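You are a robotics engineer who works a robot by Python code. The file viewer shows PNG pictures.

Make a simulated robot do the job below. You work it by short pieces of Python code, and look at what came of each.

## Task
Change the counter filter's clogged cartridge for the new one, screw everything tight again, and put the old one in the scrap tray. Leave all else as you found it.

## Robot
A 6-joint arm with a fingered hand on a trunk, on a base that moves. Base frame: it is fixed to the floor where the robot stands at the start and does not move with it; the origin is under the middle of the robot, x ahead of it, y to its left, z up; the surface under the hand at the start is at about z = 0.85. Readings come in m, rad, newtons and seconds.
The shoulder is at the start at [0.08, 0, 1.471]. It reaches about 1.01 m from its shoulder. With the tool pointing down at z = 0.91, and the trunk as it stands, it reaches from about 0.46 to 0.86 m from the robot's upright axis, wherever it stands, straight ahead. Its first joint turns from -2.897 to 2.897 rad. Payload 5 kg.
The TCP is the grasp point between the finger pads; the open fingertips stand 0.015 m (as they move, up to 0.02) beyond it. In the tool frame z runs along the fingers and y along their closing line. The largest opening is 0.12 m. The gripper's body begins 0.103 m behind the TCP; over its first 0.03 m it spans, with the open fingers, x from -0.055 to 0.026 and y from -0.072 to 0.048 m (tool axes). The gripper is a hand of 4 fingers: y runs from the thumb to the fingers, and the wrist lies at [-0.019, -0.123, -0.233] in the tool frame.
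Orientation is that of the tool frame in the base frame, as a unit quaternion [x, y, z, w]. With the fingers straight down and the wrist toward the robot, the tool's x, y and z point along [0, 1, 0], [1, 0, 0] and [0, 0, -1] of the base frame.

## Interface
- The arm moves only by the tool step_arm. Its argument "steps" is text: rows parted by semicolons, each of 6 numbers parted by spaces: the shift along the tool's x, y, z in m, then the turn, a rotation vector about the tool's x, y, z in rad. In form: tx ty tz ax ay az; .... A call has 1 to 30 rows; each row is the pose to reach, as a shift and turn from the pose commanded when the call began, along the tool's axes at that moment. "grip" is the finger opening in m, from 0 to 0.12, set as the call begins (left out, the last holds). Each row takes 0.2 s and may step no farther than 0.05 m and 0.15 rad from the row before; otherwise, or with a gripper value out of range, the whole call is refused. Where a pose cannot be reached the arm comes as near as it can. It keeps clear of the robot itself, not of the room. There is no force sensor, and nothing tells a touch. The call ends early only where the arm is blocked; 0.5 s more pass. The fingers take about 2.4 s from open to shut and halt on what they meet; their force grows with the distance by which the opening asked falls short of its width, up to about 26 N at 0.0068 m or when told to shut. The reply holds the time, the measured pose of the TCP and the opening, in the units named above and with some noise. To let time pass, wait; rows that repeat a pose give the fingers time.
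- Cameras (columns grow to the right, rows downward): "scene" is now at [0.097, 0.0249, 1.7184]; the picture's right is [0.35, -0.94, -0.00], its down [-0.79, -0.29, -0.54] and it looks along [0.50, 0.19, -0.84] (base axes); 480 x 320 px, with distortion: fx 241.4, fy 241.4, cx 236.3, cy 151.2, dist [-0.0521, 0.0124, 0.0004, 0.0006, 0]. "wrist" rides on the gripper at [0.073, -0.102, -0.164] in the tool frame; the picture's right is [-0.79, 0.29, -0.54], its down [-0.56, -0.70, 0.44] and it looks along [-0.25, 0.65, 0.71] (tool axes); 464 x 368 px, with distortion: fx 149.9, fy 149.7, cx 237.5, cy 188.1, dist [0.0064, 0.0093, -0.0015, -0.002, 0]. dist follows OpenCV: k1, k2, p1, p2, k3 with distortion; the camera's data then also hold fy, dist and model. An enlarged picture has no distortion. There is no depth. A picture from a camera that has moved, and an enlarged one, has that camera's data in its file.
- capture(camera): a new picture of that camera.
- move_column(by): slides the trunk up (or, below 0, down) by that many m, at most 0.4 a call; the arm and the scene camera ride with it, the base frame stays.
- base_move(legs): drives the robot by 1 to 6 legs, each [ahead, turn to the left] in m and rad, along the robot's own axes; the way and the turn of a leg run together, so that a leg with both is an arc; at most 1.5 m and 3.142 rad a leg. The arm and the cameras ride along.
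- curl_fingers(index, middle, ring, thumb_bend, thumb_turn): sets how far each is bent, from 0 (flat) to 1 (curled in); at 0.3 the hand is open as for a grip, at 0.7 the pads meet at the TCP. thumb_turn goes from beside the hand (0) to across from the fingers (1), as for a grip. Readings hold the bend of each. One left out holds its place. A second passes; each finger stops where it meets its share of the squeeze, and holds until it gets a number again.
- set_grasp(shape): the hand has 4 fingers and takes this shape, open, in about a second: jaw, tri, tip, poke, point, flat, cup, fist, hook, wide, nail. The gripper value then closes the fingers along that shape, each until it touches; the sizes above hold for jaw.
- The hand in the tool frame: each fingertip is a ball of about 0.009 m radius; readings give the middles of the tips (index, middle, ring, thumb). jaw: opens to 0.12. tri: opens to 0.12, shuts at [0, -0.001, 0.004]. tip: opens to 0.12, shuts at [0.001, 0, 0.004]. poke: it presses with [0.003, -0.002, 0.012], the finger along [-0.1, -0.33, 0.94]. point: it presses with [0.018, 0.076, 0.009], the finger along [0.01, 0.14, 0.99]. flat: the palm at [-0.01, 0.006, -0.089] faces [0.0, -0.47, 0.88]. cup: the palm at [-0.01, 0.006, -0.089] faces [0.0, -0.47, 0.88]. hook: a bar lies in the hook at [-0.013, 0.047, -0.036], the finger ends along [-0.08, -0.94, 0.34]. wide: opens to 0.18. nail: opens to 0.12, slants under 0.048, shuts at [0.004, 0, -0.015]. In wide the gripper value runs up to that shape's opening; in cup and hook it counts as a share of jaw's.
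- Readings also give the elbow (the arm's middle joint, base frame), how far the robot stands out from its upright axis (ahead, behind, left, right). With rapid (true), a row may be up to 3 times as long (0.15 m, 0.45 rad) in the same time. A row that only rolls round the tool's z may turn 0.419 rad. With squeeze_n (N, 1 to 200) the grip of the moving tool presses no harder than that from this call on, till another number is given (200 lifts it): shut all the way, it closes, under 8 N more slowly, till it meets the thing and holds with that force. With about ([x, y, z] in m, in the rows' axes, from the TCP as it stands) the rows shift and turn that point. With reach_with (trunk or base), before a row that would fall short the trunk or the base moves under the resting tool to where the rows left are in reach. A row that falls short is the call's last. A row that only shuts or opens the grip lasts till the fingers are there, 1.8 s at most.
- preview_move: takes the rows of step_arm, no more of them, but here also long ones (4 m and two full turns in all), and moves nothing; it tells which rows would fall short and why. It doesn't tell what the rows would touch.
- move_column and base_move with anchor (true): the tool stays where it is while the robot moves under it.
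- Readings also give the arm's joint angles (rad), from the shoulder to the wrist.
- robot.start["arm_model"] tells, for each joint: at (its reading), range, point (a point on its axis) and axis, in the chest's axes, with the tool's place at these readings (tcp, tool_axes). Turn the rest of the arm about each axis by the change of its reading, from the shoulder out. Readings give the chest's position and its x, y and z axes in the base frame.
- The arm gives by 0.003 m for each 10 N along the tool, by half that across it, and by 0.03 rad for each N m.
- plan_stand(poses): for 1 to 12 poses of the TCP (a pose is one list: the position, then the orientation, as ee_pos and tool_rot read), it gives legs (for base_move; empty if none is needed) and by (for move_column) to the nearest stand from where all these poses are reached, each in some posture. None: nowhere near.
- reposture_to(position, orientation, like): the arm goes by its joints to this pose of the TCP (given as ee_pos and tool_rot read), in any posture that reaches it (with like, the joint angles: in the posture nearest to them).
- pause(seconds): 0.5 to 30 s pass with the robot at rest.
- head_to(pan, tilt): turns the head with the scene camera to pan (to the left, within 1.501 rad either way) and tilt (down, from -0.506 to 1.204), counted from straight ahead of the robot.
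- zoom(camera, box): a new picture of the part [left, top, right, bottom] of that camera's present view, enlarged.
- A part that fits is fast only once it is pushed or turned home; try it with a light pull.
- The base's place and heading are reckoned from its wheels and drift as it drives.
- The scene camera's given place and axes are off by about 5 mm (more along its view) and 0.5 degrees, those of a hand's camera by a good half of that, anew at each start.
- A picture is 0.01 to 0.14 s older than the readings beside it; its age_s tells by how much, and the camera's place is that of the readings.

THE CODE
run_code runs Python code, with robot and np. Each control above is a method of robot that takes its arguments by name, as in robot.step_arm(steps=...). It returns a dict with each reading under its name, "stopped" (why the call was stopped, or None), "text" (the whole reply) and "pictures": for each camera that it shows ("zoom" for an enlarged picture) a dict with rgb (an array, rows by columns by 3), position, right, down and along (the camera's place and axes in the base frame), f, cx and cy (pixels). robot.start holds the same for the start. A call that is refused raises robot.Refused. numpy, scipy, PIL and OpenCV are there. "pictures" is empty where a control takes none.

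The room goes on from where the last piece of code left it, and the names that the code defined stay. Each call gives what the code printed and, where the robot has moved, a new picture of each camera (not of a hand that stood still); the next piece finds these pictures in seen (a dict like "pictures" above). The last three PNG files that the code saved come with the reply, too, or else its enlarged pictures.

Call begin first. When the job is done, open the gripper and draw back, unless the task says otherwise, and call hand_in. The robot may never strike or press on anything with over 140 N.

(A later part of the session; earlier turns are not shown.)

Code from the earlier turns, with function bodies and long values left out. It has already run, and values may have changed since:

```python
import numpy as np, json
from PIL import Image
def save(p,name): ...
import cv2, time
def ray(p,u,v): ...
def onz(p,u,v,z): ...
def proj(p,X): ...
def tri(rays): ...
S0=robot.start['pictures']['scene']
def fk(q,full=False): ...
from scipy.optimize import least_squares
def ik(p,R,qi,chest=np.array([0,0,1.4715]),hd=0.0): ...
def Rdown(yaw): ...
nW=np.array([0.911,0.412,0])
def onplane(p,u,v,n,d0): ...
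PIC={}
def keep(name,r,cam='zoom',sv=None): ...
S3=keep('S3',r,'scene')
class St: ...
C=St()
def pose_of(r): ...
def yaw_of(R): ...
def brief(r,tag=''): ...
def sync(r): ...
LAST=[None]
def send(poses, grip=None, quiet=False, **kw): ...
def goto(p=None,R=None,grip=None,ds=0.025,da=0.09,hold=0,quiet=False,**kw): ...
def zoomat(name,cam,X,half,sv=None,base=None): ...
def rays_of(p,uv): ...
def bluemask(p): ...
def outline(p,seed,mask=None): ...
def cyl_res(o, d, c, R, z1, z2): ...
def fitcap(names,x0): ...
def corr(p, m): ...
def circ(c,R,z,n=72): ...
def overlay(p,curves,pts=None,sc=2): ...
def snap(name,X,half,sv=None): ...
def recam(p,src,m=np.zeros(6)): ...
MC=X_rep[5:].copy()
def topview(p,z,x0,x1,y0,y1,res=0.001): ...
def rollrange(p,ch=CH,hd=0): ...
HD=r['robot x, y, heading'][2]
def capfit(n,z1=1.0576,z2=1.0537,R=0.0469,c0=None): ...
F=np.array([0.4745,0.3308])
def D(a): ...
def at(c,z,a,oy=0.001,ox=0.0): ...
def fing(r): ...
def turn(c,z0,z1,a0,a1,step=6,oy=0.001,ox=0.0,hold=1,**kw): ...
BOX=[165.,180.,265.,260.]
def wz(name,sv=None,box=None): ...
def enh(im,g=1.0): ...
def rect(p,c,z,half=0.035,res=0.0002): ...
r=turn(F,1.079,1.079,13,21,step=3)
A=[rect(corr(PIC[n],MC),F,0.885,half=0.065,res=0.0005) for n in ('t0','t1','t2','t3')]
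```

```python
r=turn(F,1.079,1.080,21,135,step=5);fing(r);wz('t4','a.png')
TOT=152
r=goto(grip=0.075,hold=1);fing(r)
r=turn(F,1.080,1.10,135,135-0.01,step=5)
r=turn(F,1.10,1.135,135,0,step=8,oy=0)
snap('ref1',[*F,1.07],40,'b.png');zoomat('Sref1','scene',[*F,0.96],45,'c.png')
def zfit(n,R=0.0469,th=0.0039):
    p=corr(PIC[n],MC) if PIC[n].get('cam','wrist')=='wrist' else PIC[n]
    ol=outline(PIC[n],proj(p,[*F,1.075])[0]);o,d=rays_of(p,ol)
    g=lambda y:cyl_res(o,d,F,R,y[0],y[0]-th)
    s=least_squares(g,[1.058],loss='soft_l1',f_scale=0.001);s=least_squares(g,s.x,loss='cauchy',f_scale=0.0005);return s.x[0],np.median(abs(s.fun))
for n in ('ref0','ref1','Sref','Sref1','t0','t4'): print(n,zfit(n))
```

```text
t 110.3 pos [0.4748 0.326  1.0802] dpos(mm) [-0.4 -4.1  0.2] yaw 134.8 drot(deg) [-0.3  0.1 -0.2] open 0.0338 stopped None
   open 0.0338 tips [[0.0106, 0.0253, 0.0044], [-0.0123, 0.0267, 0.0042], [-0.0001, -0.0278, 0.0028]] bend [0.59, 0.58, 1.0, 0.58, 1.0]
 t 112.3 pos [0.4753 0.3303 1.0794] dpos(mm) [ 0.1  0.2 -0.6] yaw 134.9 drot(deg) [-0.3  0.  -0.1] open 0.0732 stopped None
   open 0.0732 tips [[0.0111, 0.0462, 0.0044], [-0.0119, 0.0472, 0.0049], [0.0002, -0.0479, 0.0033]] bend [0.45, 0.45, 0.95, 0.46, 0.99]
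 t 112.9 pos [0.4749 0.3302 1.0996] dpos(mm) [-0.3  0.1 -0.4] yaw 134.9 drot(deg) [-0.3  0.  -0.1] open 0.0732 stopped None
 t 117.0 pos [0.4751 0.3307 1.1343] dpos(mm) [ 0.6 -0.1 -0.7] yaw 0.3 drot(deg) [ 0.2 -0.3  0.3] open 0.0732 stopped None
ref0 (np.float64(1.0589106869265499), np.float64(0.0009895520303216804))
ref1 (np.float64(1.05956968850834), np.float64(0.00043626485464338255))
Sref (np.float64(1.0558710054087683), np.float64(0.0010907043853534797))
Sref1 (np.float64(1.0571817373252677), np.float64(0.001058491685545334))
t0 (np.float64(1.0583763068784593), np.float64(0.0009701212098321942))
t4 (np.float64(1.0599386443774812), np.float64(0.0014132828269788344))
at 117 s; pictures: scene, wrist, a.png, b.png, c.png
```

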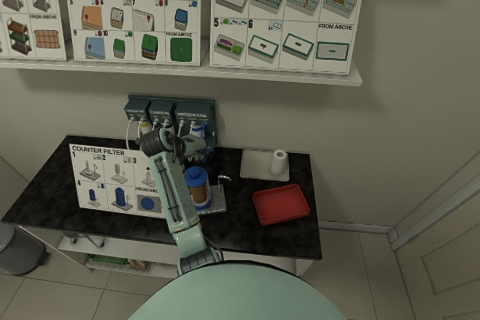

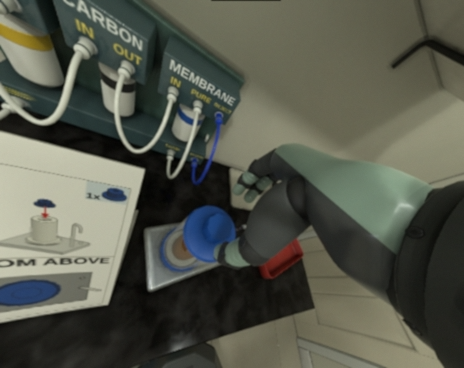

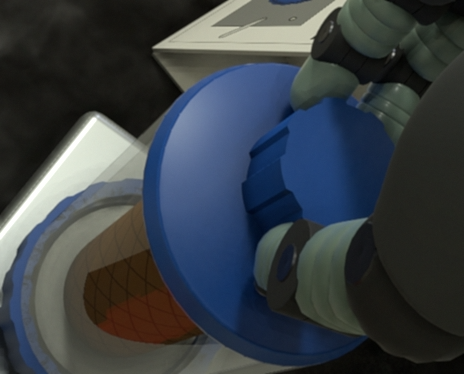

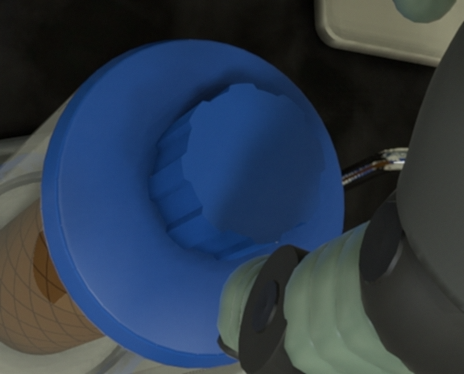

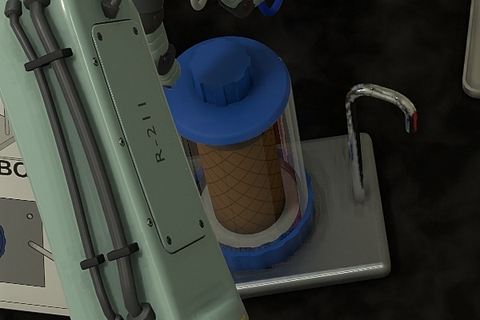

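```python
def reg(a,b,box):
    x0,y0,x1,y1=box
    A=cv2.cvtColor(np.asarray(a).astype(np.uint8),cv2.COLOR_RGB2GRAY).astype(np.float32);B=cv2.cvtColor(np.asarray(b).astype(np.uint8),cv2.COLOR_RGB2GRAY).astype(np.float32)
    m=cv2.matchTemplate(B,A[y0:y1,x0:x1],cv2.TM_CCOEFF_NORMED);_,v,_,l=cv2.minMaxLoc(m)
    W=np.array([[1,0,l[0]],[0,1,l[1]]],np.float32)
    v,W=cv2.findTransformECC(A[y0:y1,x0:x1],B,W,cv2.MOTION_TRANSLATION,(3,100,1e-5),None,3)
    return np.array([W[0,2]-x0,W[1,2]-y0]),v
def blueness(p):
    a=np.asarray(p['rgb']).astype(np.float32);b=np.clip((a[...,2]-a[...,0])/(a[...,2]+10)*400,0,200);return np.dstack([b]*3)
def rise(n,ref='Sref'):
    s1,v1=reg(PIC[ref]['rgb'],PIC[n]['rgb'],(320,120,410,300))
    s2,v2=reg(blueness(PIC[ref]),blueness(PIC[n]),(200,25,305,156))
    pr=proj(PIC[ref],[[*F,1.058],[*F,1.059]]);g=pr[1]-pr[0]
    return round(float((s2-s1)@g/(g@g)),2),(s2-s1).round(2),round(v1,3),round(v2,3)
print(rise('Sref1'))
def stroke(c,z,a0,a1,pitch,gopen=0.075,step=6,oy=0.001,tag=None,release=True,**kw):
    z1=z+pitch*(a1-a0)/360
    r=goto(*at(c,z,a0,oy),ds=0.012,da=0.14,hold=1,quiet=True)
    r=goto(grip=0.0,hold=2,quiet=True,**kw);brief(r,'grip');fing(r)
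    if tag: wz(tag+'a')
    r=turn(c,z,z1,a0,a1,step=step,oy=oy,hold=3);fing(r)
    if tag: wz(tag+'b')
    if release: r=goto(grip=gopen,hold=1,quiet=True);brief(r,'open')
    return r
def pair(tags,sv,crop=(40,340,140,464)):
    y0,y1,x0,x1=crop
    A=[np.hstack([PIC[t+s]['rgb'][y0:y1,x0:x1] for s in 'ab']) for t in tags]
    Image.fromarray(np.vstack(A)).save(sv)
r=goto(*at(F,1.10,-20),da=0.14,quiet=True)
r=stroke(F,1.0805,-20,130,0.003,tag='u2');TOT+=150
r=turn(F,1.082,1.082,130,-20,step=8,quiet=True)
r=stroke(F,1.0818,-20,130,0.003,tag='u3');TOT+=150
r=goto(*at(F,1.105,130),quiet=True)
r=turn(F,1.105,1.135,130,0,step=8,oy=0,hold=2)
snap('ref3',[*F,1.07],40);zoomat('Sref3','scene',[*F,0.96],45,'c.png');print(TOT,rise('Sref3'),zfit('ref3'))
pair(['u2','u3'],'a.png')
```

```text
(1.21, array([-0.2 , -0.97], dtype=float32), 0.998, 1.0)
grip t 121.1 pos [0.4755 0.3308 1.08  ] dpos(mm) [ 1.9 -0.3 -0.5] yaw -19.7 drot(deg) [ 0.2 -0.5  0.3] open 0.0351 stopped None
   open 0.0351 tips [[0.0114, 0.0266, 0.0051], [-0.011, 0.0272, 0.0048], [0.0002, -0.0282, 0.0034]] bend [0.59, 0.58, 0.99, 0.58, 1.0]
 t 126.9 pos [0.4744 0.3287 1.0805] dpos(mm) [-0.7 -1.3 -1.2] yaw 130.0 drot(deg) [ 0.3 -0.1 -0. ] open 0.0338 stopped None
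   open 0.0338 tips [[0.0111, 0.0253, 0.0054], [-0.0113, 0.0267, 0.0048], [0.0014, -0.0278, 0.003]] bend [0.59, 0.59, 1.0, 0.57, 1.0]
open t 128.7 pos [0.4758 0.3305 1.0811] dpos(mm) [ 0.7  0.5 -0.7] yaw 129.9 drot(deg) [ 0.2 -0.3 -0.1] open 0.0747 stopped None
grip t 136.0 pos [0.4742 0.3304 1.0807] dpos(mm) [ 0.6 -0.7 -1.1] yaw -20.1 drot(deg) [-0.3 -0.4 -0.1] open 0.0367 stopped None
   open 0.0367 tips [[0.0103, 0.0259, 0.0048], [-0.0123, 0.0282, 0.0043], [-0.0003, -0.0275, 0.0036]] bend [0.59, 0.58, 0.99, 0.58, 1.0]
 t 141.8 pos [0.4757 0.3287 1.0816] dpos(mm) [ 0.6 -1.3 -1.5] yaw 130.2 drot(deg) [0.4 0.  0.2] open 0.0329 stopped None
   open 0.0329 tips [[0.0123, 0.0255, 0.0048], [-0.0115, 0.0272, 0.0039], [0.0013, -0.0283, 0.003]] bend [0.59, 0.59, 1.0, 0.58, 1.0]
open t 143.8 pos [0.4761 0.3307 1.0819] dpos(mm) [ 1.   0.7 -1.1] yaw 130.2 drot(deg) [ 0.1 -0.1  0.2] open 0.0743 stopped None
 t 148.5 pos [0.4751 0.3306 1.1353] dpos(mm) [ 0.6 -0.2  0.3] yaw -0.0 drot(deg) [ 0.3 -0.3  0. ] open 0.0743 stopped None
452 (3.46, array([-0.48, -2.8 ], dtype=float32), 0.998, 0.999) (np.float64(1.0613888012945787), np.float64(0.0008523800256550682))
at 149 s; pictures: scene, wrist, c.png, a.png
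```

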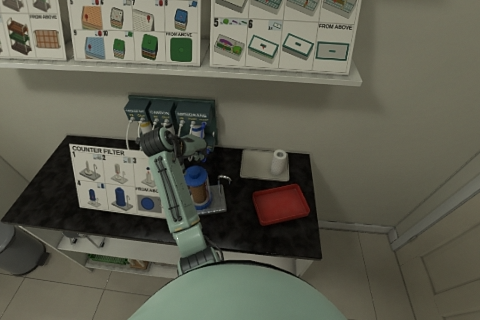

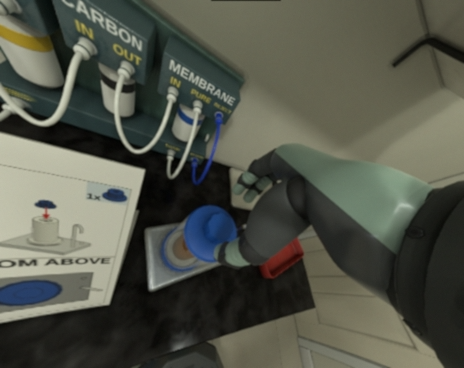

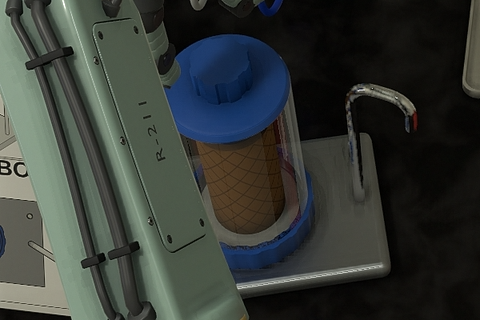

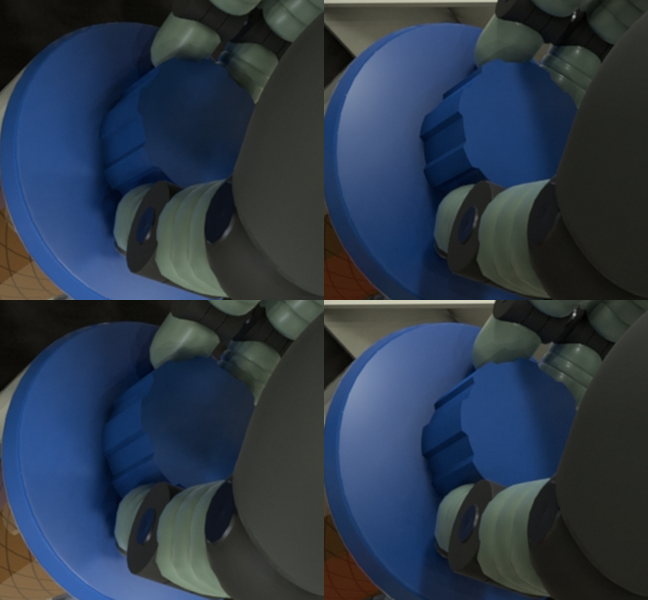

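```python
def look_h(tag,a_from):
    r=goto(*at(F,1.11,a_from),quiet=True)
    r=turn(F,1.11,1.135,a_from,0,step=8,oy=0,hold=2,quiet=True)
    snap('ref'+tag,[*F,1.07],40);zoomat('Sref'+tag,'scene',[*F,0.96],45,'c.png');print('TOT',TOT,'rise',rise('Sref'+tag))
r=goto(*at(F,1.105,-20),da=0.14,quiet=True)
r=stroke(F,1.083,-20,130,0.003,tag='u4');TOT+=150
look_h('4',130)
pair(['u4'],'a.png')
```

```text
grip t 153.2 pos [0.4733 0.3324 1.0817] dpos(mm) [-0.3  1.3 -1.3] yaw -20.0 drot(deg) [ 0.4 -0.3 -0. ] open 0.0355 stopped None
   open 0.0355 tips [[0.0107, 0.0275, 0.0049], [-0.0111, 0.0294, 0.0038], [0.0005, -0.0263, 0.003]] bend [0.58, 0.57, 1.0, 0.59, 1.0]
 t 159.0 pos [0.475  0.3269 1.0845] dpos(mm) [-0.1 -3.1  0.3] yaw 130.0 drot(deg) [ 0.3 -0.2 -0. ] open 0.0336 stopped None
   open 0.0336 tips [[0.0118, 0.026, 0.0049], [-0.011, 0.0277, 0.0032], [0.0012, -0.0271, 0.0033]] bend [0.59, 0.58, 1.0, 0.58, 1.0]
open t 161.0 pos [0.4751 0.3297 1.0836] dpos(mm) [-0.  -0.3 -0.7] yaw 130.0 drot(deg) [ 0.2 -0.3 -0. ] open 0.0737 stopped None
TOT 602 rise (4.66, array([-0.54, -3.79], dtype=float32), 0.998, 0.998)
at 166 s; pictures: scene, wrist, c.png, a.png
```

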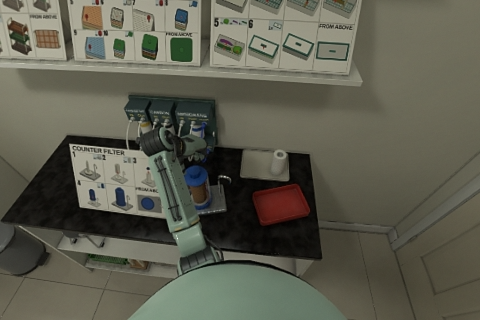

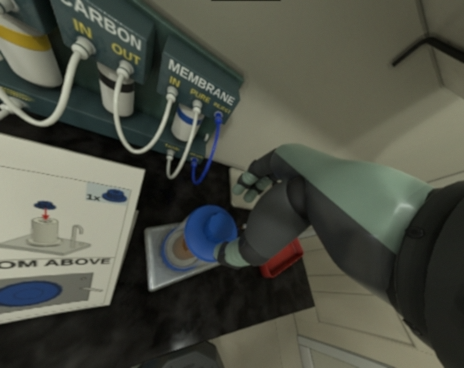

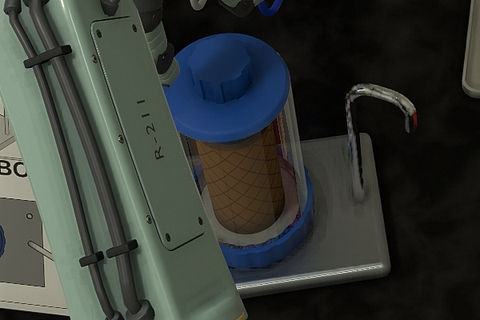

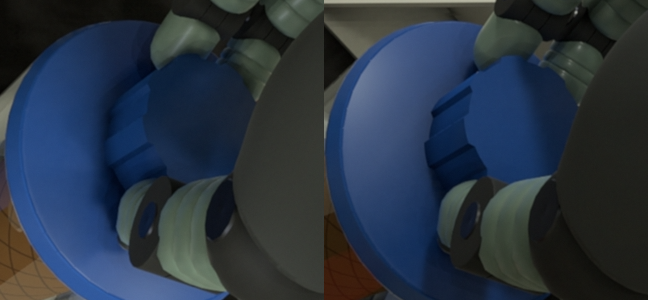

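```python
F0=F.copy();F=np.array([0.4745,0.3297])
def look_h(tag,a_from):
    r=goto(*at(F,1.11,a_from),quiet=True)
    r=turn(F0,1.11,1.135,a_from,0,step=8,oy=0,hold=2,quiet=True)
    snap('ref'+tag,[*F0,1.07],40);zoomat('Sref'+tag,'scene',[*F0,0.96],45,'c.png');print('TOT',TOT,'rise',rise('Sref'+tag))
r=goto(*at(F,1.105,-20),da=0.14,quiet=True)
r=stroke(F,1.0842,-20,130,0.003,tag='u5');TOT+=150
look_h('5',130)
pair(['u5'],'a.png')
```

```text
grip t 170.2 pos [0.476 0.33  1.084] dpos(mm) [ 2.4 -0.  -0.2] yaw -20.0 drot(deg) [ 0.  -0.3  0. ] open 0.0329 stopped None
   open 0.0329 tips [[0.0124, 0.0253, 0.0056], [-0.0109, 0.0261, 0.0062], [-0.0003, -0.0283, 0.003]] bend [0.59, 0.59, 1.0, 0.57, 1.0]
 t 175.9 pos [0.4746 0.3293 1.085 ] dpos(mm) [-0.5  0.4 -0.5] yaw 130.0 drot(deg) [ 0.2  0.2 -0. ] open 0.0327 stopped None
   open 0.0327 tips [[0.0125, 0.0242, 0.0051], [-0.0121, 0.0251, 0.004], [0.0005, -0.0286, 0.0025]] bend [0.59, 0.59, 1.0, 0.56, 1.0]
open t 177.9 pos [0.4755 0.33   1.0848] dpos(mm) [ 0.4  1.1 -0.7] yaw 129.9 drot(deg) [ 0.2  0.1 -0.1] open 0.0747 stopped None
TOT 752 rise (5.77, array([-0.8 , -4.66], dtype=float32), 0.997, 0.997)
at 183 s; pictures: scene, wrist, c.png, a.png
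```

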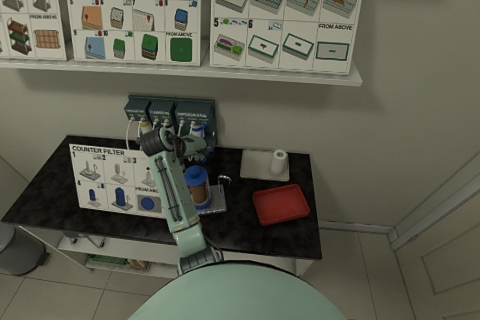

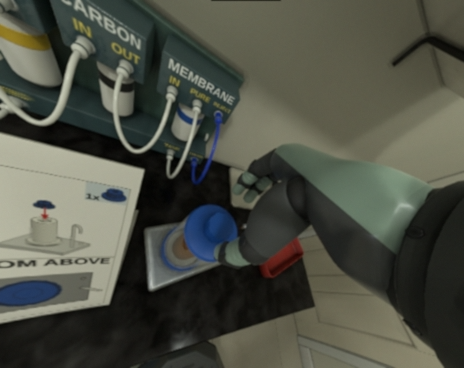

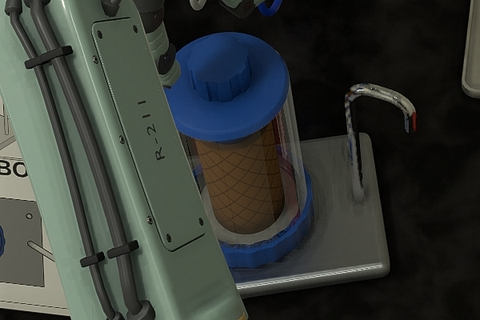

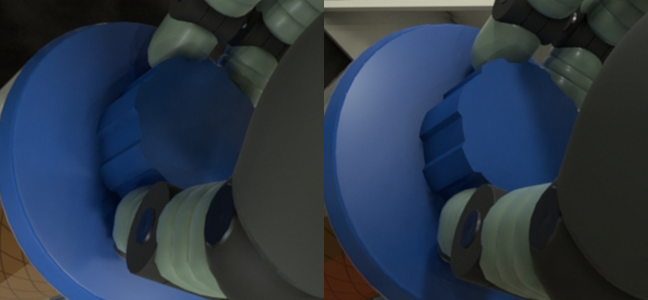

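```python
r=goto(*at(F,1.105,-20),da=0.14,quiet=True)
r=stroke(F,1.0853,-20,130,0.003,tag='u6');TOT+=150
look_h('6',130)
pair(['u6'],'a.png')
```

```text
grip t 187.3 pos [0.4744 0.3301 1.0849] dpos(mm) [ 0.8  0.1 -0.4] yaw -20.0 drot(deg) [-0.1 -0.3  0. ] open 0.0332 stopped None
   open 0.0332 tips [[0.0117, 0.0257, 0.0055], [-0.0117, 0.0255, 0.0047], [-0.0002, -0.028, 0.0027]] bend [0.58, 0.59, 1.0, 0.58, 1.0]
 t 193.3 pos [0.4765 0.3296 1.0859] dpos(mm) [ 1.4  0.7 -0.6] yaw 129.8 drot(deg) [ 0.1 -0.3 -0.2] open 0.0332 stopped None
   open 0.0332 tips [[0.0119, 0.0248, 0.0054], [-0.011, 0.0258, 0.0051], [-0.0003, -0.0293, 0.003]] bend [0.59, 0.59, 1.0, 0.57, 1.0]
open t 195.3 pos [0.4765 0.3295 1.0858] dpos(mm) [ 1.4  0.6 -0.7] yaw 129.8 drot(deg) [ 0.  -0.4 -0.2] open 0.0749 stopped None
TOT 902 rise (6.97, array([-0.78, -5.67], dtype=float32), 0.999, 0.995)
at 200 s; pictures: scene, wrist, c.png, a.png
```

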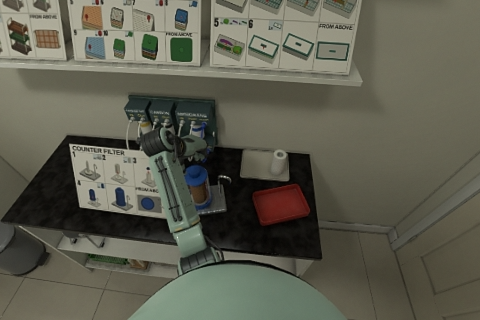

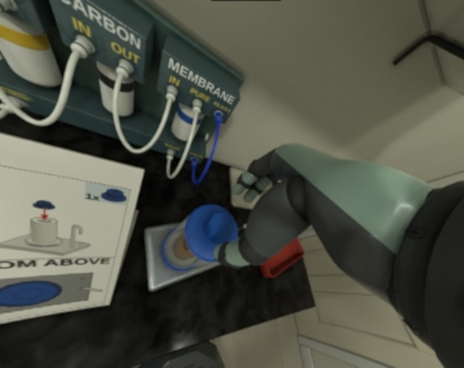

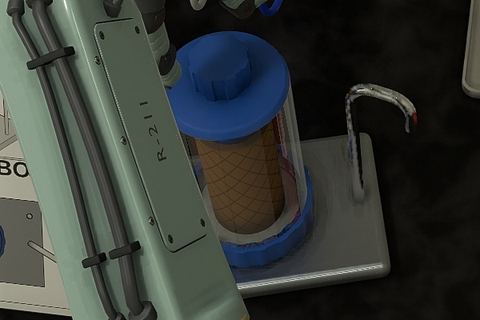

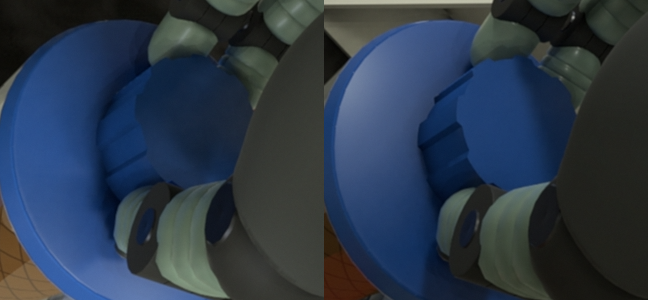

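```python
r=goto(*at(F,1.11,-20),da=0.14,quiet=True)
r=stroke(F,1.0865,-20,130,0.003,tag='u7');TOT+=150
look_h('7',130)
pair(['u7'],'a.png')
```

```text
grip t 204.5 pos [0.4751 0.3297 1.0841] dpos(mm) [ 1.5 -0.3 -2.4] yaw -19.8 drot(deg) [ 0.2 -0.3  0.2] open 0.0334 stopped None
   open 0.0334 tips [[0.0122, 0.0255, 0.0046], [-0.0116, 0.0261, 0.0042], [-0.0001, -0.0281, 0.003]] bend [0.59, 0.59, 1.0, 0.57, 1.0]
 t 210.3 pos [0.4732 0.3283 1.0873] dpos(mm) [-1.9 -0.6 -0.5] yaw 130.2 drot(deg) [0.2 0.1 0.2] open 0.0323 stopped None
   open 0.0323 tips [[0.0107, 0.0252, 0.0053], [-0.0122, 0.0249, 0.0054], [-0.0009, -0.0283, 0.0028]] bend [0.59, 0.59, 1.0, 0.57, 1.0]
open t 212.3 pos [0.4743 0.3297 1.0871] dpos(mm) [-0.8  0.8 -0.7] yaw 130.0 drot(deg) [-0.1 -0.3 -0. ] open 0.0738 stopped None
TOT 1052 rise (8.03, array([-1.05, -6.5 ], dtype=float32), 0.998, 0.992)
at 217 s; pictures: scene, wrist, c.png, a.png
```

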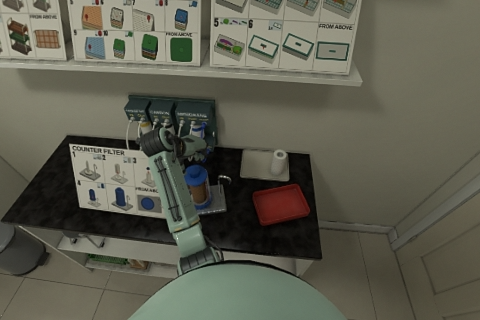

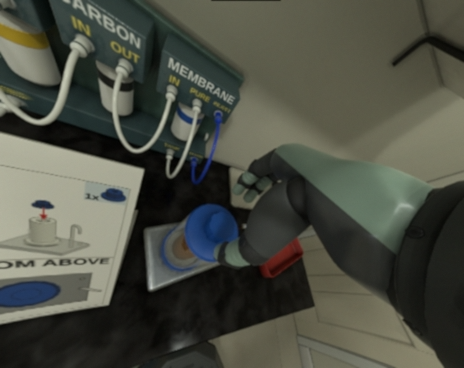

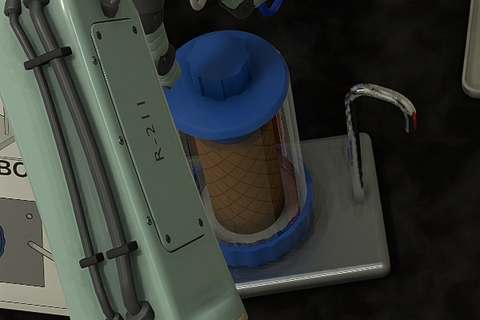

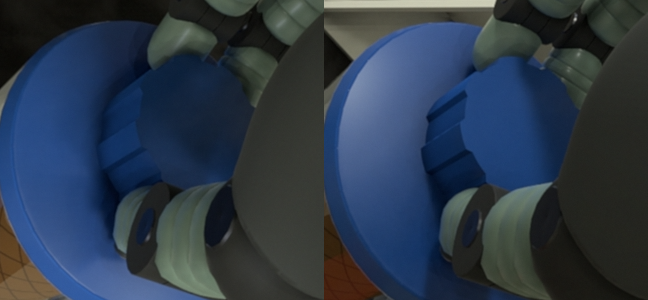

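```python
r=goto(*at(F,1.11,-20),da=0.14,quiet=True)
r=stroke(F,1.0878,-20,130,0.003,tag='u8');TOT+=150
look_h('8',130)
pair(['u8'],'a.png')
```

```text
grip t 221.3 pos [0.4743 0.3298 1.0857] dpos(mm) [ 0.7 -0.2 -2.1] yaw -19.8 drot(deg) [ 0.1 -0.2  0.2] open 0.0334 stopped None
   open 0.0334 tips [[0.0112, 0.0258, 0.0048], [-0.0115, 0.0266, 0.0051], [0.0002, -0.0272, 0.0028]] bend [0.58, 0.58, 1.0, 0.57, 1.0]
 t 227.8 pos [0.4755 0.3287 1.0879] dpos(mm) [ 0.4 -0.2 -1.1] yaw 130.1 drot(deg) [ 0.1 -0.2  0.1] open 0.0332 stopped None
   open 0.0332 tips [[0.0112, 0.0258, 0.0048], [-0.0106, 0.0261, 0.0054], [0.0002, -0.0272, 0.0028]] bend [0.59, 0.59, 1.0, 0.57, 1.0]
open t 229.8 pos [0.4758 0.3294 1.0881] dpos(mm) [ 0.7  0.5 -1. ] yaw 130.1 drot(deg) [ 0.1 -0.3  0.1] open 0.0741 stopped None
TOT 1202 rise (8.11, array([-0.49, -6.69], dtype=float32), 0.999, 0.992)
at 235 s; pictures: scene, wrist, c.png, a.png
```

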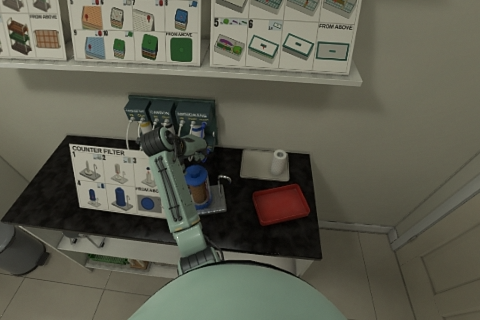

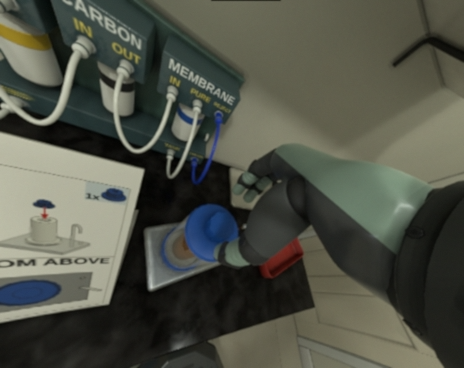

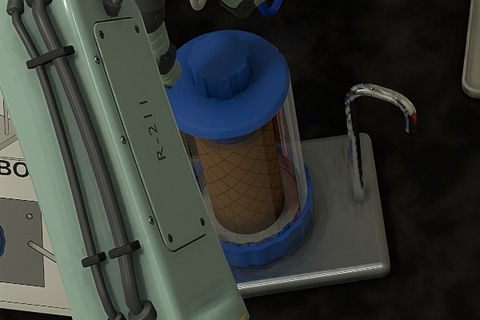

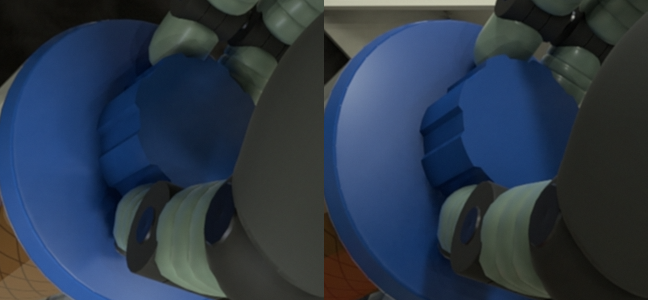

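```python
r=robot.zoom(camera='scene',box=[165,115,325,235]);Zm=keep('Zmap',r,sv='b.png')
Image.fromarray(topview(Zm,0.85,0.33,1.02,-0.22,0.56,0.001)).save('a.png')
print('card',onz(Zm,45,310,0.85))
```

```text
card [0.3007 0.3567 0.85  ]
at 235 s; pictures: b.png, a.png
```

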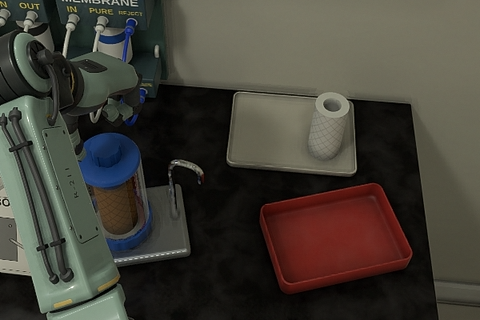

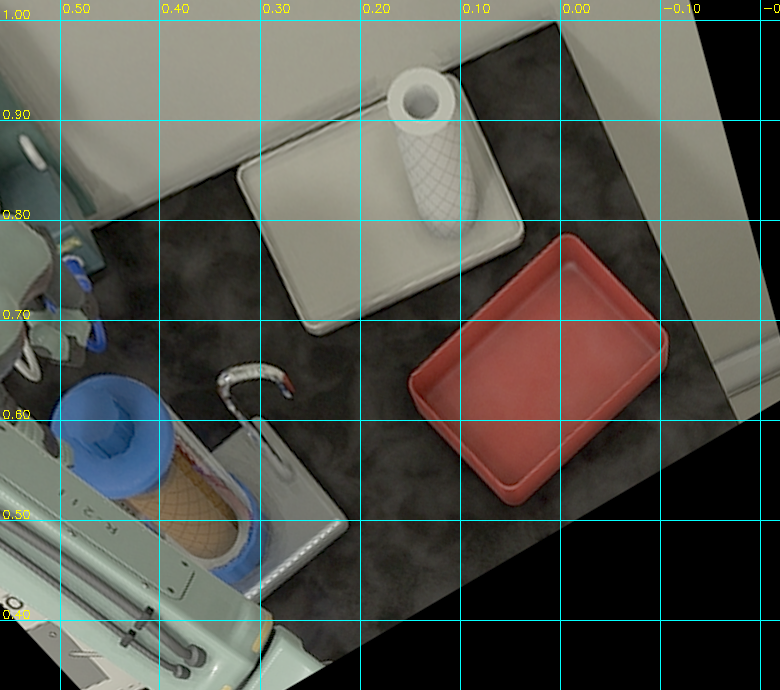

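```python
def T(*items):
    return tri([ray(corr(PIC[n],MC) if PIC[n].get('cam','wrist')=='wrist' else PIC[n],u,v) for n,u,v in items])
PIC['Z3']['cam']='scene';PIC['Zmap']['cam']='scene';PIC['Zfar']['cam']='scene'
print('card foot corner',T(('W1',151,17),('L11',90,87),('Z3',130,110)))
def grid(names,sv,cols=2):
    ims=[]
    for n in names:
        im=np.asarray(PIC[n]['rgb']).astype(np.uint8).copy();im=(255*(im/255.)**0.7).astype(np.uint8)
        o=np.zeros((374,480,3),np.uint8);o[:im.shape[0],:im.shape[1]]=im;cv2.putText(o,n,(5,15),0,0.5,(255,255,0));ims.append(o)
    while len(ims)%cols: ims.append(np.zeros_like(ims[0]))
    Image.fromarray(np.vstack([np.hstack(ims[i:i+cols]) for i in range(0,len(ims),cols)])).save(sv)
grid(['M0','M1','M4','M5'],'a.png')
grid(['L5','L7','L8','L9'],'b.png')
```

```text
card foot corner (array([0.5187, 0.4774, 0.8464]), [np.float64(0.002112671129793436), np.float64(8.419005806876337e-05), np.float64(0.002154063870709249)])
at 235 s; pictures: a.png, b.png
```

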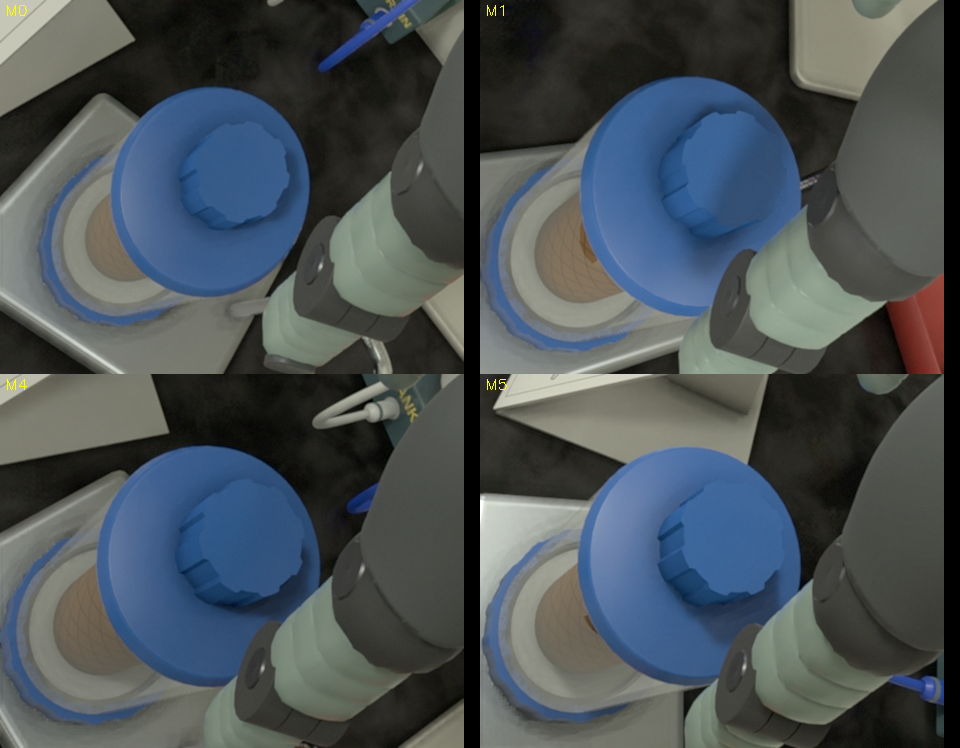

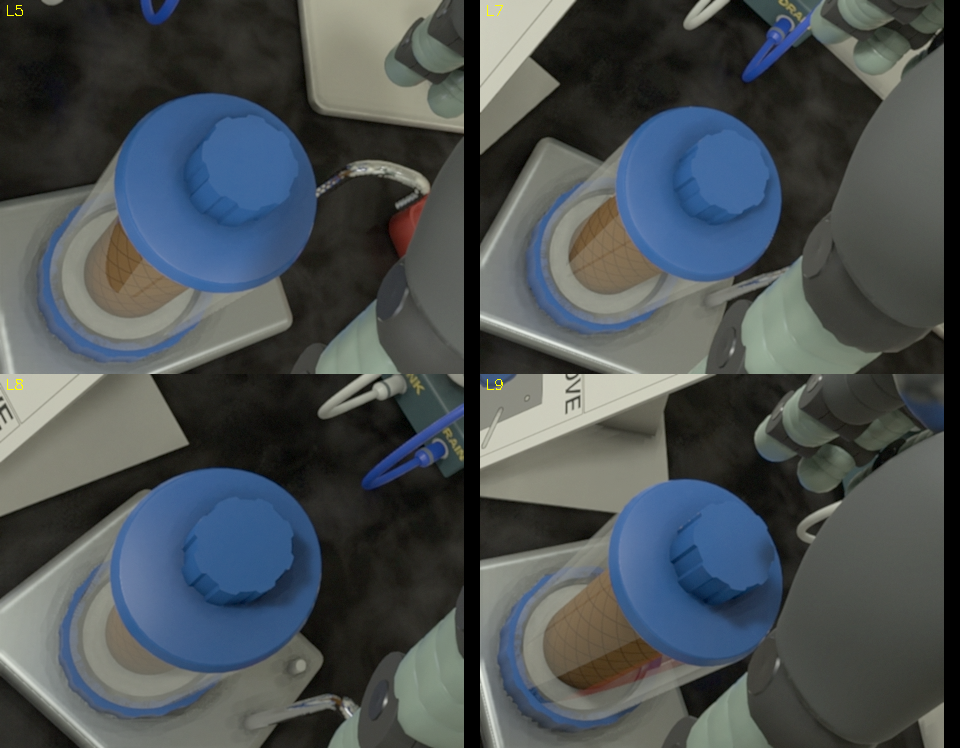

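```python
print('card foot',T(('W1',151,17),('L11',90,87),('L7',79,85),('L8',189,70)))
print('card foot new',T(('M0',135,39),('M4',169,59)))
print('blue tube',T(('L5',156,22),('L7',266,79),('L8',366,113),('L11',313,80)))
print('spout base',T(('W1',328,284),('L7',230,299),('L8',252,349),('L11',268,350)))
print('spout top',T(('L5',372,165),('Z3',385,93),('L11',388,298)))
print('spout tip',T(('L5',399,204),('Z3',422,134)))
print('plate corner',T(('W1',126,85),('L11',66,149),('L7',65,140)))
print('tray corner',T(('L5',312,108),('Z3',455,86)))
```

```text
card foot (array([0.5165, 0.4732, 0.8563]), [np.float64(0.0010955108556453194), np.float64(0.0008817547518223378), np.float64(0.00016735698491697473), np.float64(0.0008843698318486048)])
card foot new (array([0.5106, 0.4715, 0.8651]), [np.float64(0.0009926496810599367), np.float64(0.0009926496810600495)])
blue tube (array([0.6117, 0.3963, 0.9607]), [np.float64(0.000672336213599382), np.float64(0.0010253454439147958), np.float64(0.0007189971940020919), np.float64(0.0016519942390126746)])
spout base (array([0.5409, 0.2587, 0.8748]), [np.float64(0.0011450892895397884), np.float64(0.0015530290703891043), np.float64(0.0006714013043101674), np.float64(0.001329367901768584)])
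spout top (array([0.5451, 0.2513, 1.028 ]), [np.float64(0.004598076656093086), np.float64(0.0034433930508250645), np.float64(0.007318659073445138)])
spout tip (array([0.5431, 0.2134, 1.009 ]), [np.float64(0.0026444574550156127), np.float64(0.0026444574550155476)])
plate corner (array([0.4841, 0.4312, 0.864 ]), [np.float64(0.0009619967149771415), np.float64(0.0007662512873119289), np.float64(0.00026615515393259775)])
tray corner (array([0.6836, 0.2442, 0.8619]), [np.float64(0.0032487850293543034), np.float64(0.00324878502935452)])
at 235 s; pictures: none, as the robot has not moved
```

```python
AH=40
r=goto(*at(F,1.11,AH),da=0.14,quiet=True)
r=goto(*at(F,1.087,AH),ds=0.01,hold=1)
r=goto(grip=0.0,hold=2);fing(r);wz('h0')
r=goto(*at(F,1.091,AH),ds=0.002,hold=2);fing(r);wz('h1')
print(reg(blueness(PIC['h0']),blueness(PIC['h1']),(130,50,290,370)))
Image.fromarray(np.hstack([PIC['h0']['rgb'],PIC['h1']['rgb']])).save('a.png')
```

```text
t 237.6 pos [0.4761 0.3289 1.0855] dpos(mm) [ 2.4 -0.2 -1.5] yaw 40.1 drot(deg) [ 0.2 -0.2  0.1] open 0.0741 stopped None
 t 240.3 pos [0.476  0.3291 1.0859] dpos(mm) [ 2.3  0.  -1.1] yaw 40.1 drot(deg) [ 0.3 -0.2  0.1] open 0.0334 stopped None
   open 0.0334 tips [[0.0112, 0.0236, 0.0051], [-0.0121, 0.0254, 0.0047], [-0.0012, -0.0305, 0.0035]] bend [0.6, 0.6, 1.0, 0.57, 1.0]
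 t 241.5 pos [0.4743 0.3293 1.0901] dpos(mm) [ 0.6  0.2 -0.9] yaw 40.1 drot(deg) [ 0.2 -0.2  0.1] open 0.0317 stopped None
   open 0.0317 tips [[0.0112, 0.0236, 0.0051], [-0.0121, 0.0254, 0.0047], [0.0006, -0.0292, 0.0029]] bend [0.6, 0.6, 1.0, 0.57, 1.0]
(array([ 0.2977, -0.7983], dtype=float32), 0.9967699068377764)
at 242 s; pictures: scene, wrist, a.png
```

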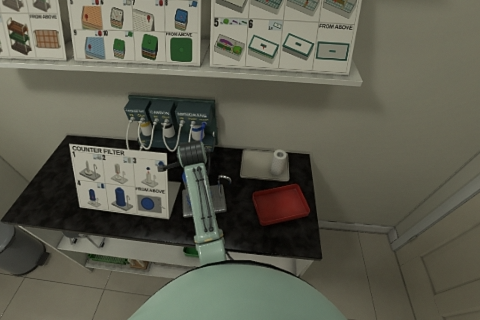

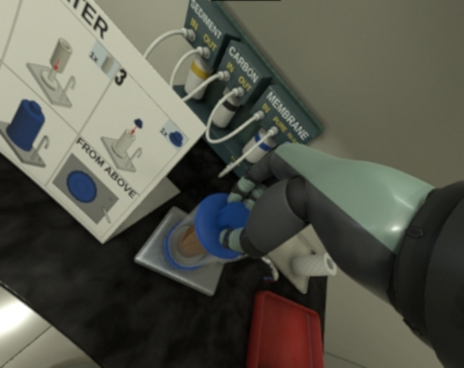

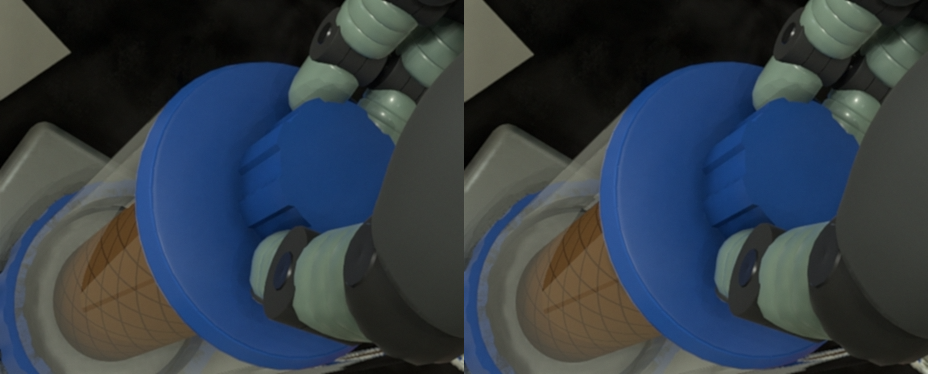

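```python
BOX2=[145.,175.,265.,285.]
wz('h1w',box=BOX2)
r=goto(*at(F,1.11,AH),ds=0.004,hold=2);fing(r);wz('h2',box=BOX2)
r=goto(*at(F,1.15,AH),ds=0.008,hold=2);fing(r);wz('h3',box=BOX2)
Image.fromarray(np.hstack([PIC[n]['rgb'] for n in ('h1w','h2','h3')])).save('a.png')
```

```text
t 243.1 pos [0.4743 0.3298 1.1085] dpos(mm) [ 0.6  0.7 -1.5] yaw 40.1 drot(deg) [ 0.2 -0.2  0.1] open 0.0311 stopped None
   open 0.0311 tips [[0.0112, 0.0236, 0.0051], [-0.0104, 0.0248, 0.0052], [-0.0001, -0.0288, 0.0041]] bend [0.6, 0.6, 1.0, 0.57, 1.0]
 t 244.6 pos [0.475  0.3292 1.148 ] dpos(mm) [ 1.3  0.1 -2. ] yaw 40.1 drot(deg) [ 0.2 -0.2  0.1] open 0.0311 stopped None
   open 0.0311 tips [[0.0112, 0.0236, 0.0051], [-0.0104, 0.0248, 0.0052], [-0.0001, -0.0288, 0.0041]] bend [0.6, 0.6, 1.0, 0.57, 1.0]
at 245 s; pictures: scene, wrist, a.png
```

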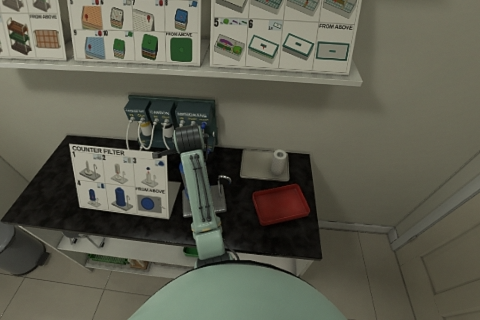

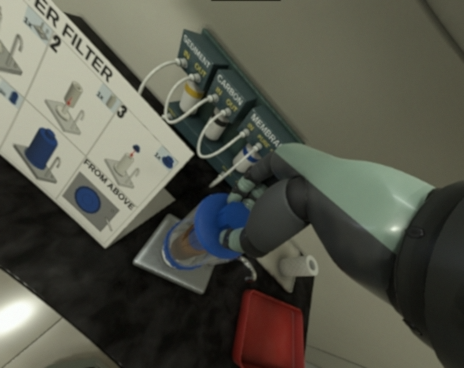

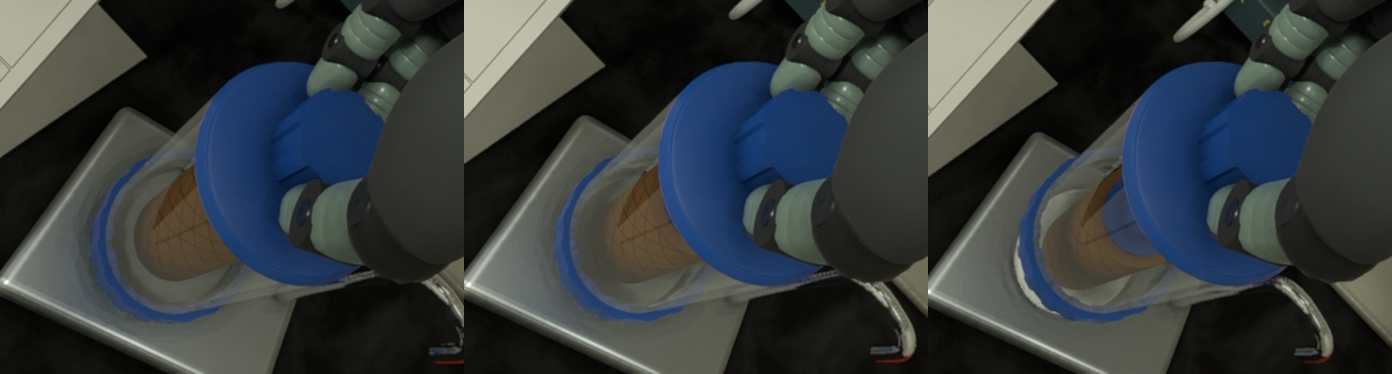

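```python
r=goto(*at(F,1.285,AH),ds=0.012,hold=2);fing(r);print(r['joint angles'],r['chest position']);wz('h4','a.png',box=BOX2)
zoomat('Sh4','scene',[*F,1.05],75,'b.png')
```

```text
t 247.5 pos [0.4744 0.33   1.2826] dpos(mm) [ 0.7  0.9 -2.4] yaw 40.1 drot(deg) [ 0.2 -0.2  0.1] open 0.0311 stopped None
   open 0.0311 tips [[0.0112, 0.0236, 0.0051], [-0.0104, 0.0248, 0.0052], [-0.0001, -0.0288, 0.0041]] bend [0.6, 0.6, 1.0, 0.57, 1.0]
[-0.363, 0.597, 0.0, 1.997, -0.059, -1.946, 0.051] [-0.0111, -0.1329, 1.5605]
at 248 s; pictures: scene, wrist, a.png, b.png
```

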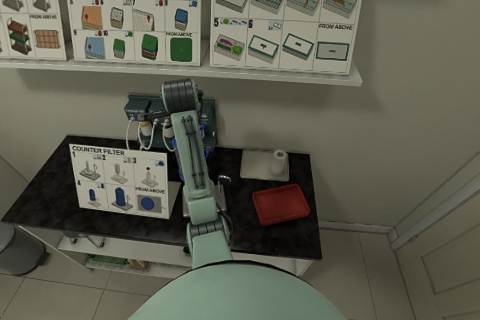

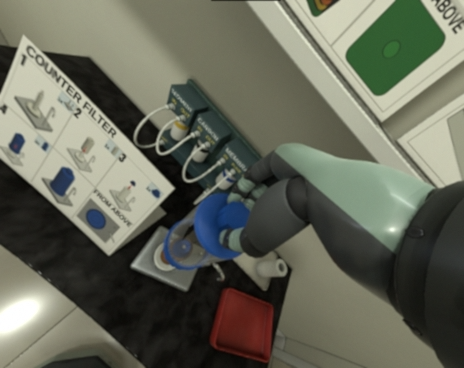

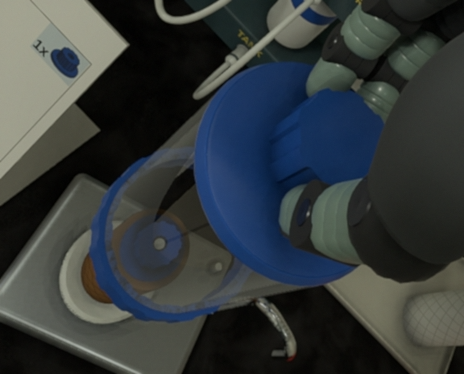

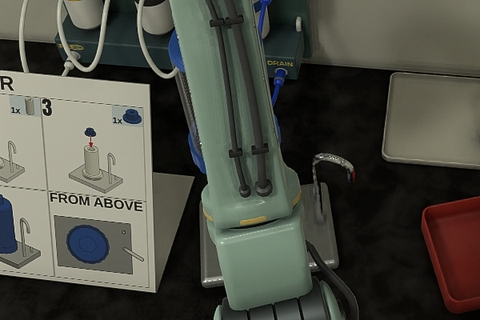

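```python
def zaxis(p,u,v,c=None):
    c=F if c is None else c
    o,d=ray(p,u,v);t=(c-o[:2])@d[:2]/(d[:2]@d[:2]);X=o+t*d;return X,np.linalg.norm(X[:2]-c)
print('stem tip',zaxis(corr(PIC['h4'],MC),160,243))
Ws=corr(seen['wrist'],MC);Ss=seen['scene']
# shelf's front edge: planes through the edge in both pictures
def plane(p,a,b):
    o,d1=ray(p,*a);_,d2=ray(p,*b);n=np.cross(d1,d2);n/=np.linalg.norm(n);return n,n@o
n1,d1=plane(Ws,(247,3),(400,190));n2,d2=plane(Ss,(10,67),(355,85))
for t in (0,0.15):
    X=np.linalg.solve(np.array([n1,n2,[-0.412,0.911,0]]),[d1,d2,t]);print('shelf edge',X,nW@X)
p=corr(PIC['h4'],MC);c=LAST[0]['ee_pos'][:2]
Image.fromarray(overlay(p,[circ(F,0.0469,1.0576+0.008+0.1967),circ(F,0.052,0.89+0.008+0.1967),circ(F,0.052,0.868+0.008+0.1967)])).save('a.png')
```

```text
stem tip (array([0.4744, 0.3302, 1.0482]), np.float64(0.0005443452972760727))
shelf edge [0.6305 0.2851 1.4195] 0.6918196896902679
shelf edge [0.5681 0.4216 1.42  ] 0.691282592475718
at 248 s; pictures: a.png
```

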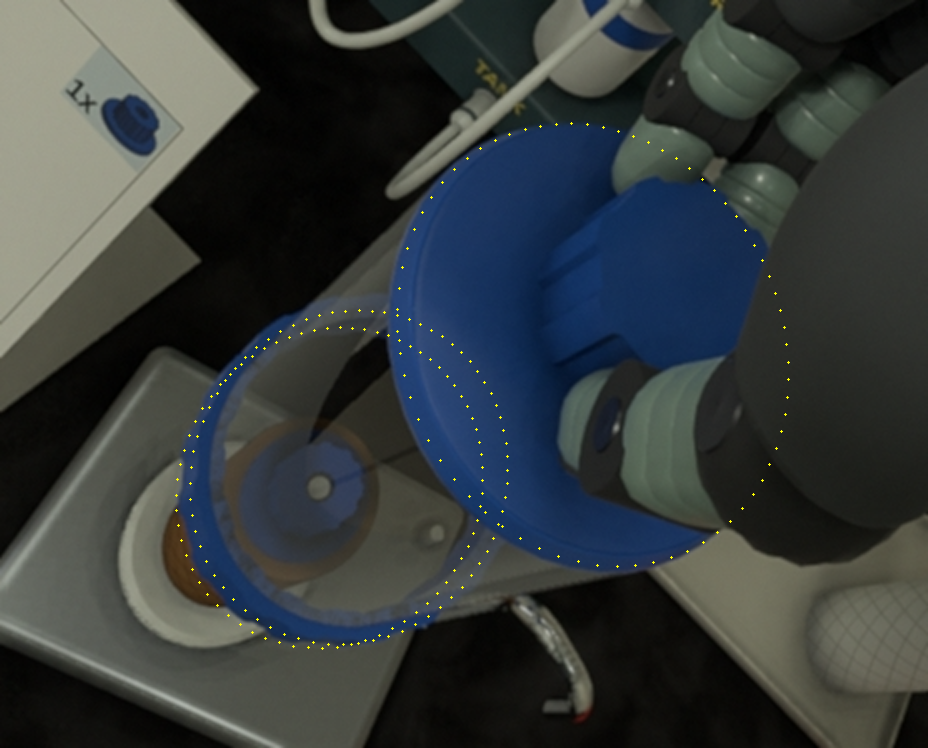

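```python
for uv in [(322,258),(5,221),(160,240)]:
    X=onz(Ss,*uv,0.85);print(X,nW@X)
print('shelf corner',tri([ray(S0,380,8),ray(Ss,361,82),ray(S3,417,69)]))
def check(way):
    q=np.array(LAST[0]['joint angles']);ch=np.array(LAST[0]['chest position'])
    for p,R in way:
        q,e=ik(p,R,q,ch,HD);print(np.array(p),round(e,4),q.round(2))
H=np.array([0.458,0.115])
wayH=[at([0.53,0.25],1.283,AH),at([0.55,0.13],1.25,AH),at([0.52,0.115],1.15,AH),at(H,1.10,AH)]
check(wayH+[at(H,1.055,AH)])
Image.fromarray(overlay(Ss,[circ(H,0.053,0.85)],sc=2)).save('a.png')
```

```text
[ 0.5114 -0.2173  0.85  ] 0.3763386525713399
[-0.0495  1.0255  0.85  ] 0.377418652096074
[0.2474 0.3753 0.85  ] 0.37997597588525844
shelf corner (array([ 0.8105, -0.0916,  1.4223]), [np.float64(0.010149687824827508), np.float64(0.004875149627537634), np.float64(0.006776620363194862)])
[0.5292 0.2494 1.283 ] 0.0 [-0.15  0.58  0.    2.03  0.07 -1.97 -0.06]
[0.5492 0.1294 1.25  ] 0.0 [ 0.11  0.46  0.    2.13  0.24 -1.97 -0.21]
[0.5192 0.1144 1.15  ] 0.0 [ 0.12  0.22  0.    2.13  0.23 -1.74 -0.28]
[0.4572 0.1144 1.1   ] 0.0 [ 0.07  0.01  0.    2.22  0.2  -1.61 -0.26]
[0.4572 0.1144 1.055 ] 0.0 [ 0.07 -0.04  0.    2.13  0.2  -1.48 -0.29]
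at 248 s; pictures: a.png
```

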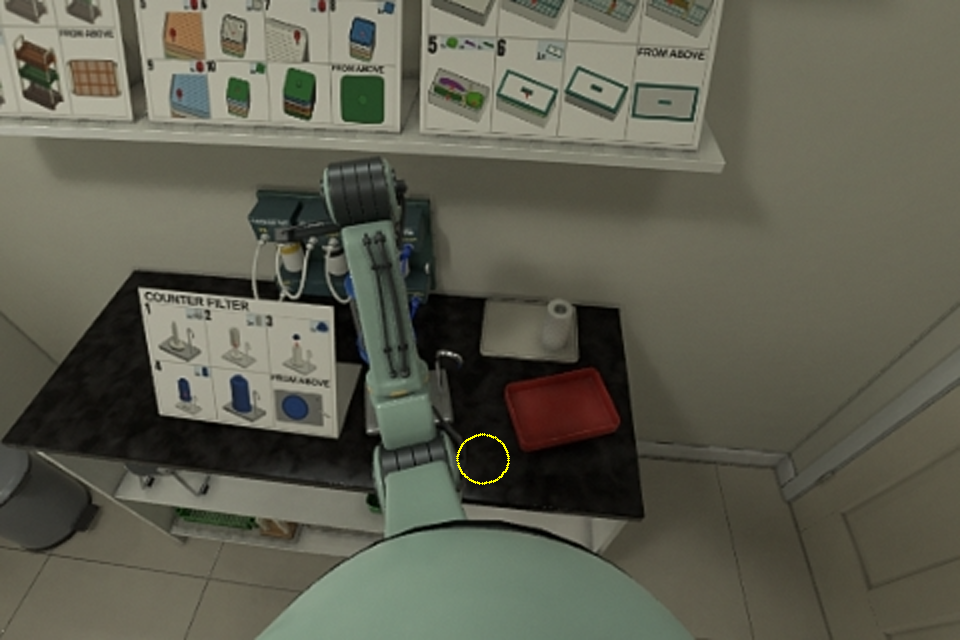

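```python
H=np.array([0.468,0.125])
wayH=[at([0.53,0.25],1.283,AH),at([0.55,0.13],1.25,AH),at([0.50,0.12],1.16,AH),at(H,1.11,AH)]
for w in wayH:
    r=goto(*w,ds=0.015)
    if r['stopped']:break
r=goto(*at(H,1.072,AH),ds=0.008,hold=2);fing(r);wz('h5','a.png',box=BOX2)
```

```text
t 249.5 pos [0.5287 0.2489 1.2825] dpos(mm) [-0.5 -0.5 -0.5] yaw 40.1 drot(deg) [ 0.3 -0.2  0.1] open 0.0311 stopped None
 t 251.8 pos [0.5507 0.127  1.2479] dpos(mm) [ 1.5 -2.4 -2.1] yaw 40.1 drot(deg) [ 0.3 -0.2  0.1] open 0.0311 stopped None
 t 253.5 pos [0.5001 0.1192 1.1586] dpos(mm) [ 0.9 -0.2 -1.4] yaw 40.1 drot(deg) [ 0.3 -0.2  0.1] open 0.0311 stopped None
 t 254.7 pos [0.4677 0.1238 1.1093] dpos(mm) [ 0.5 -0.6 -0.7] yaw 40.1 drot(deg) [ 0.3 -0.2  0.1] open 0.0311 stopped None
 t 256.2 pos [0.4685 0.1246 1.0708] dpos(mm) [ 1.3  0.2 -1.2] yaw 40.1 drot(deg) [ 0.2 -0.2  0.1] open 0.0314 stopped None
   open 0.0314 tips [[0.0112, 0.0236, 0.0051], [-0.0106, 0.0237, 0.0038], [-0.0005, -0.0307, 0.0036]] bend [0.6, 0.6, 1.0, 0.57, 1.0]
at 256 s; pictures: scene, wrist, a.png
```

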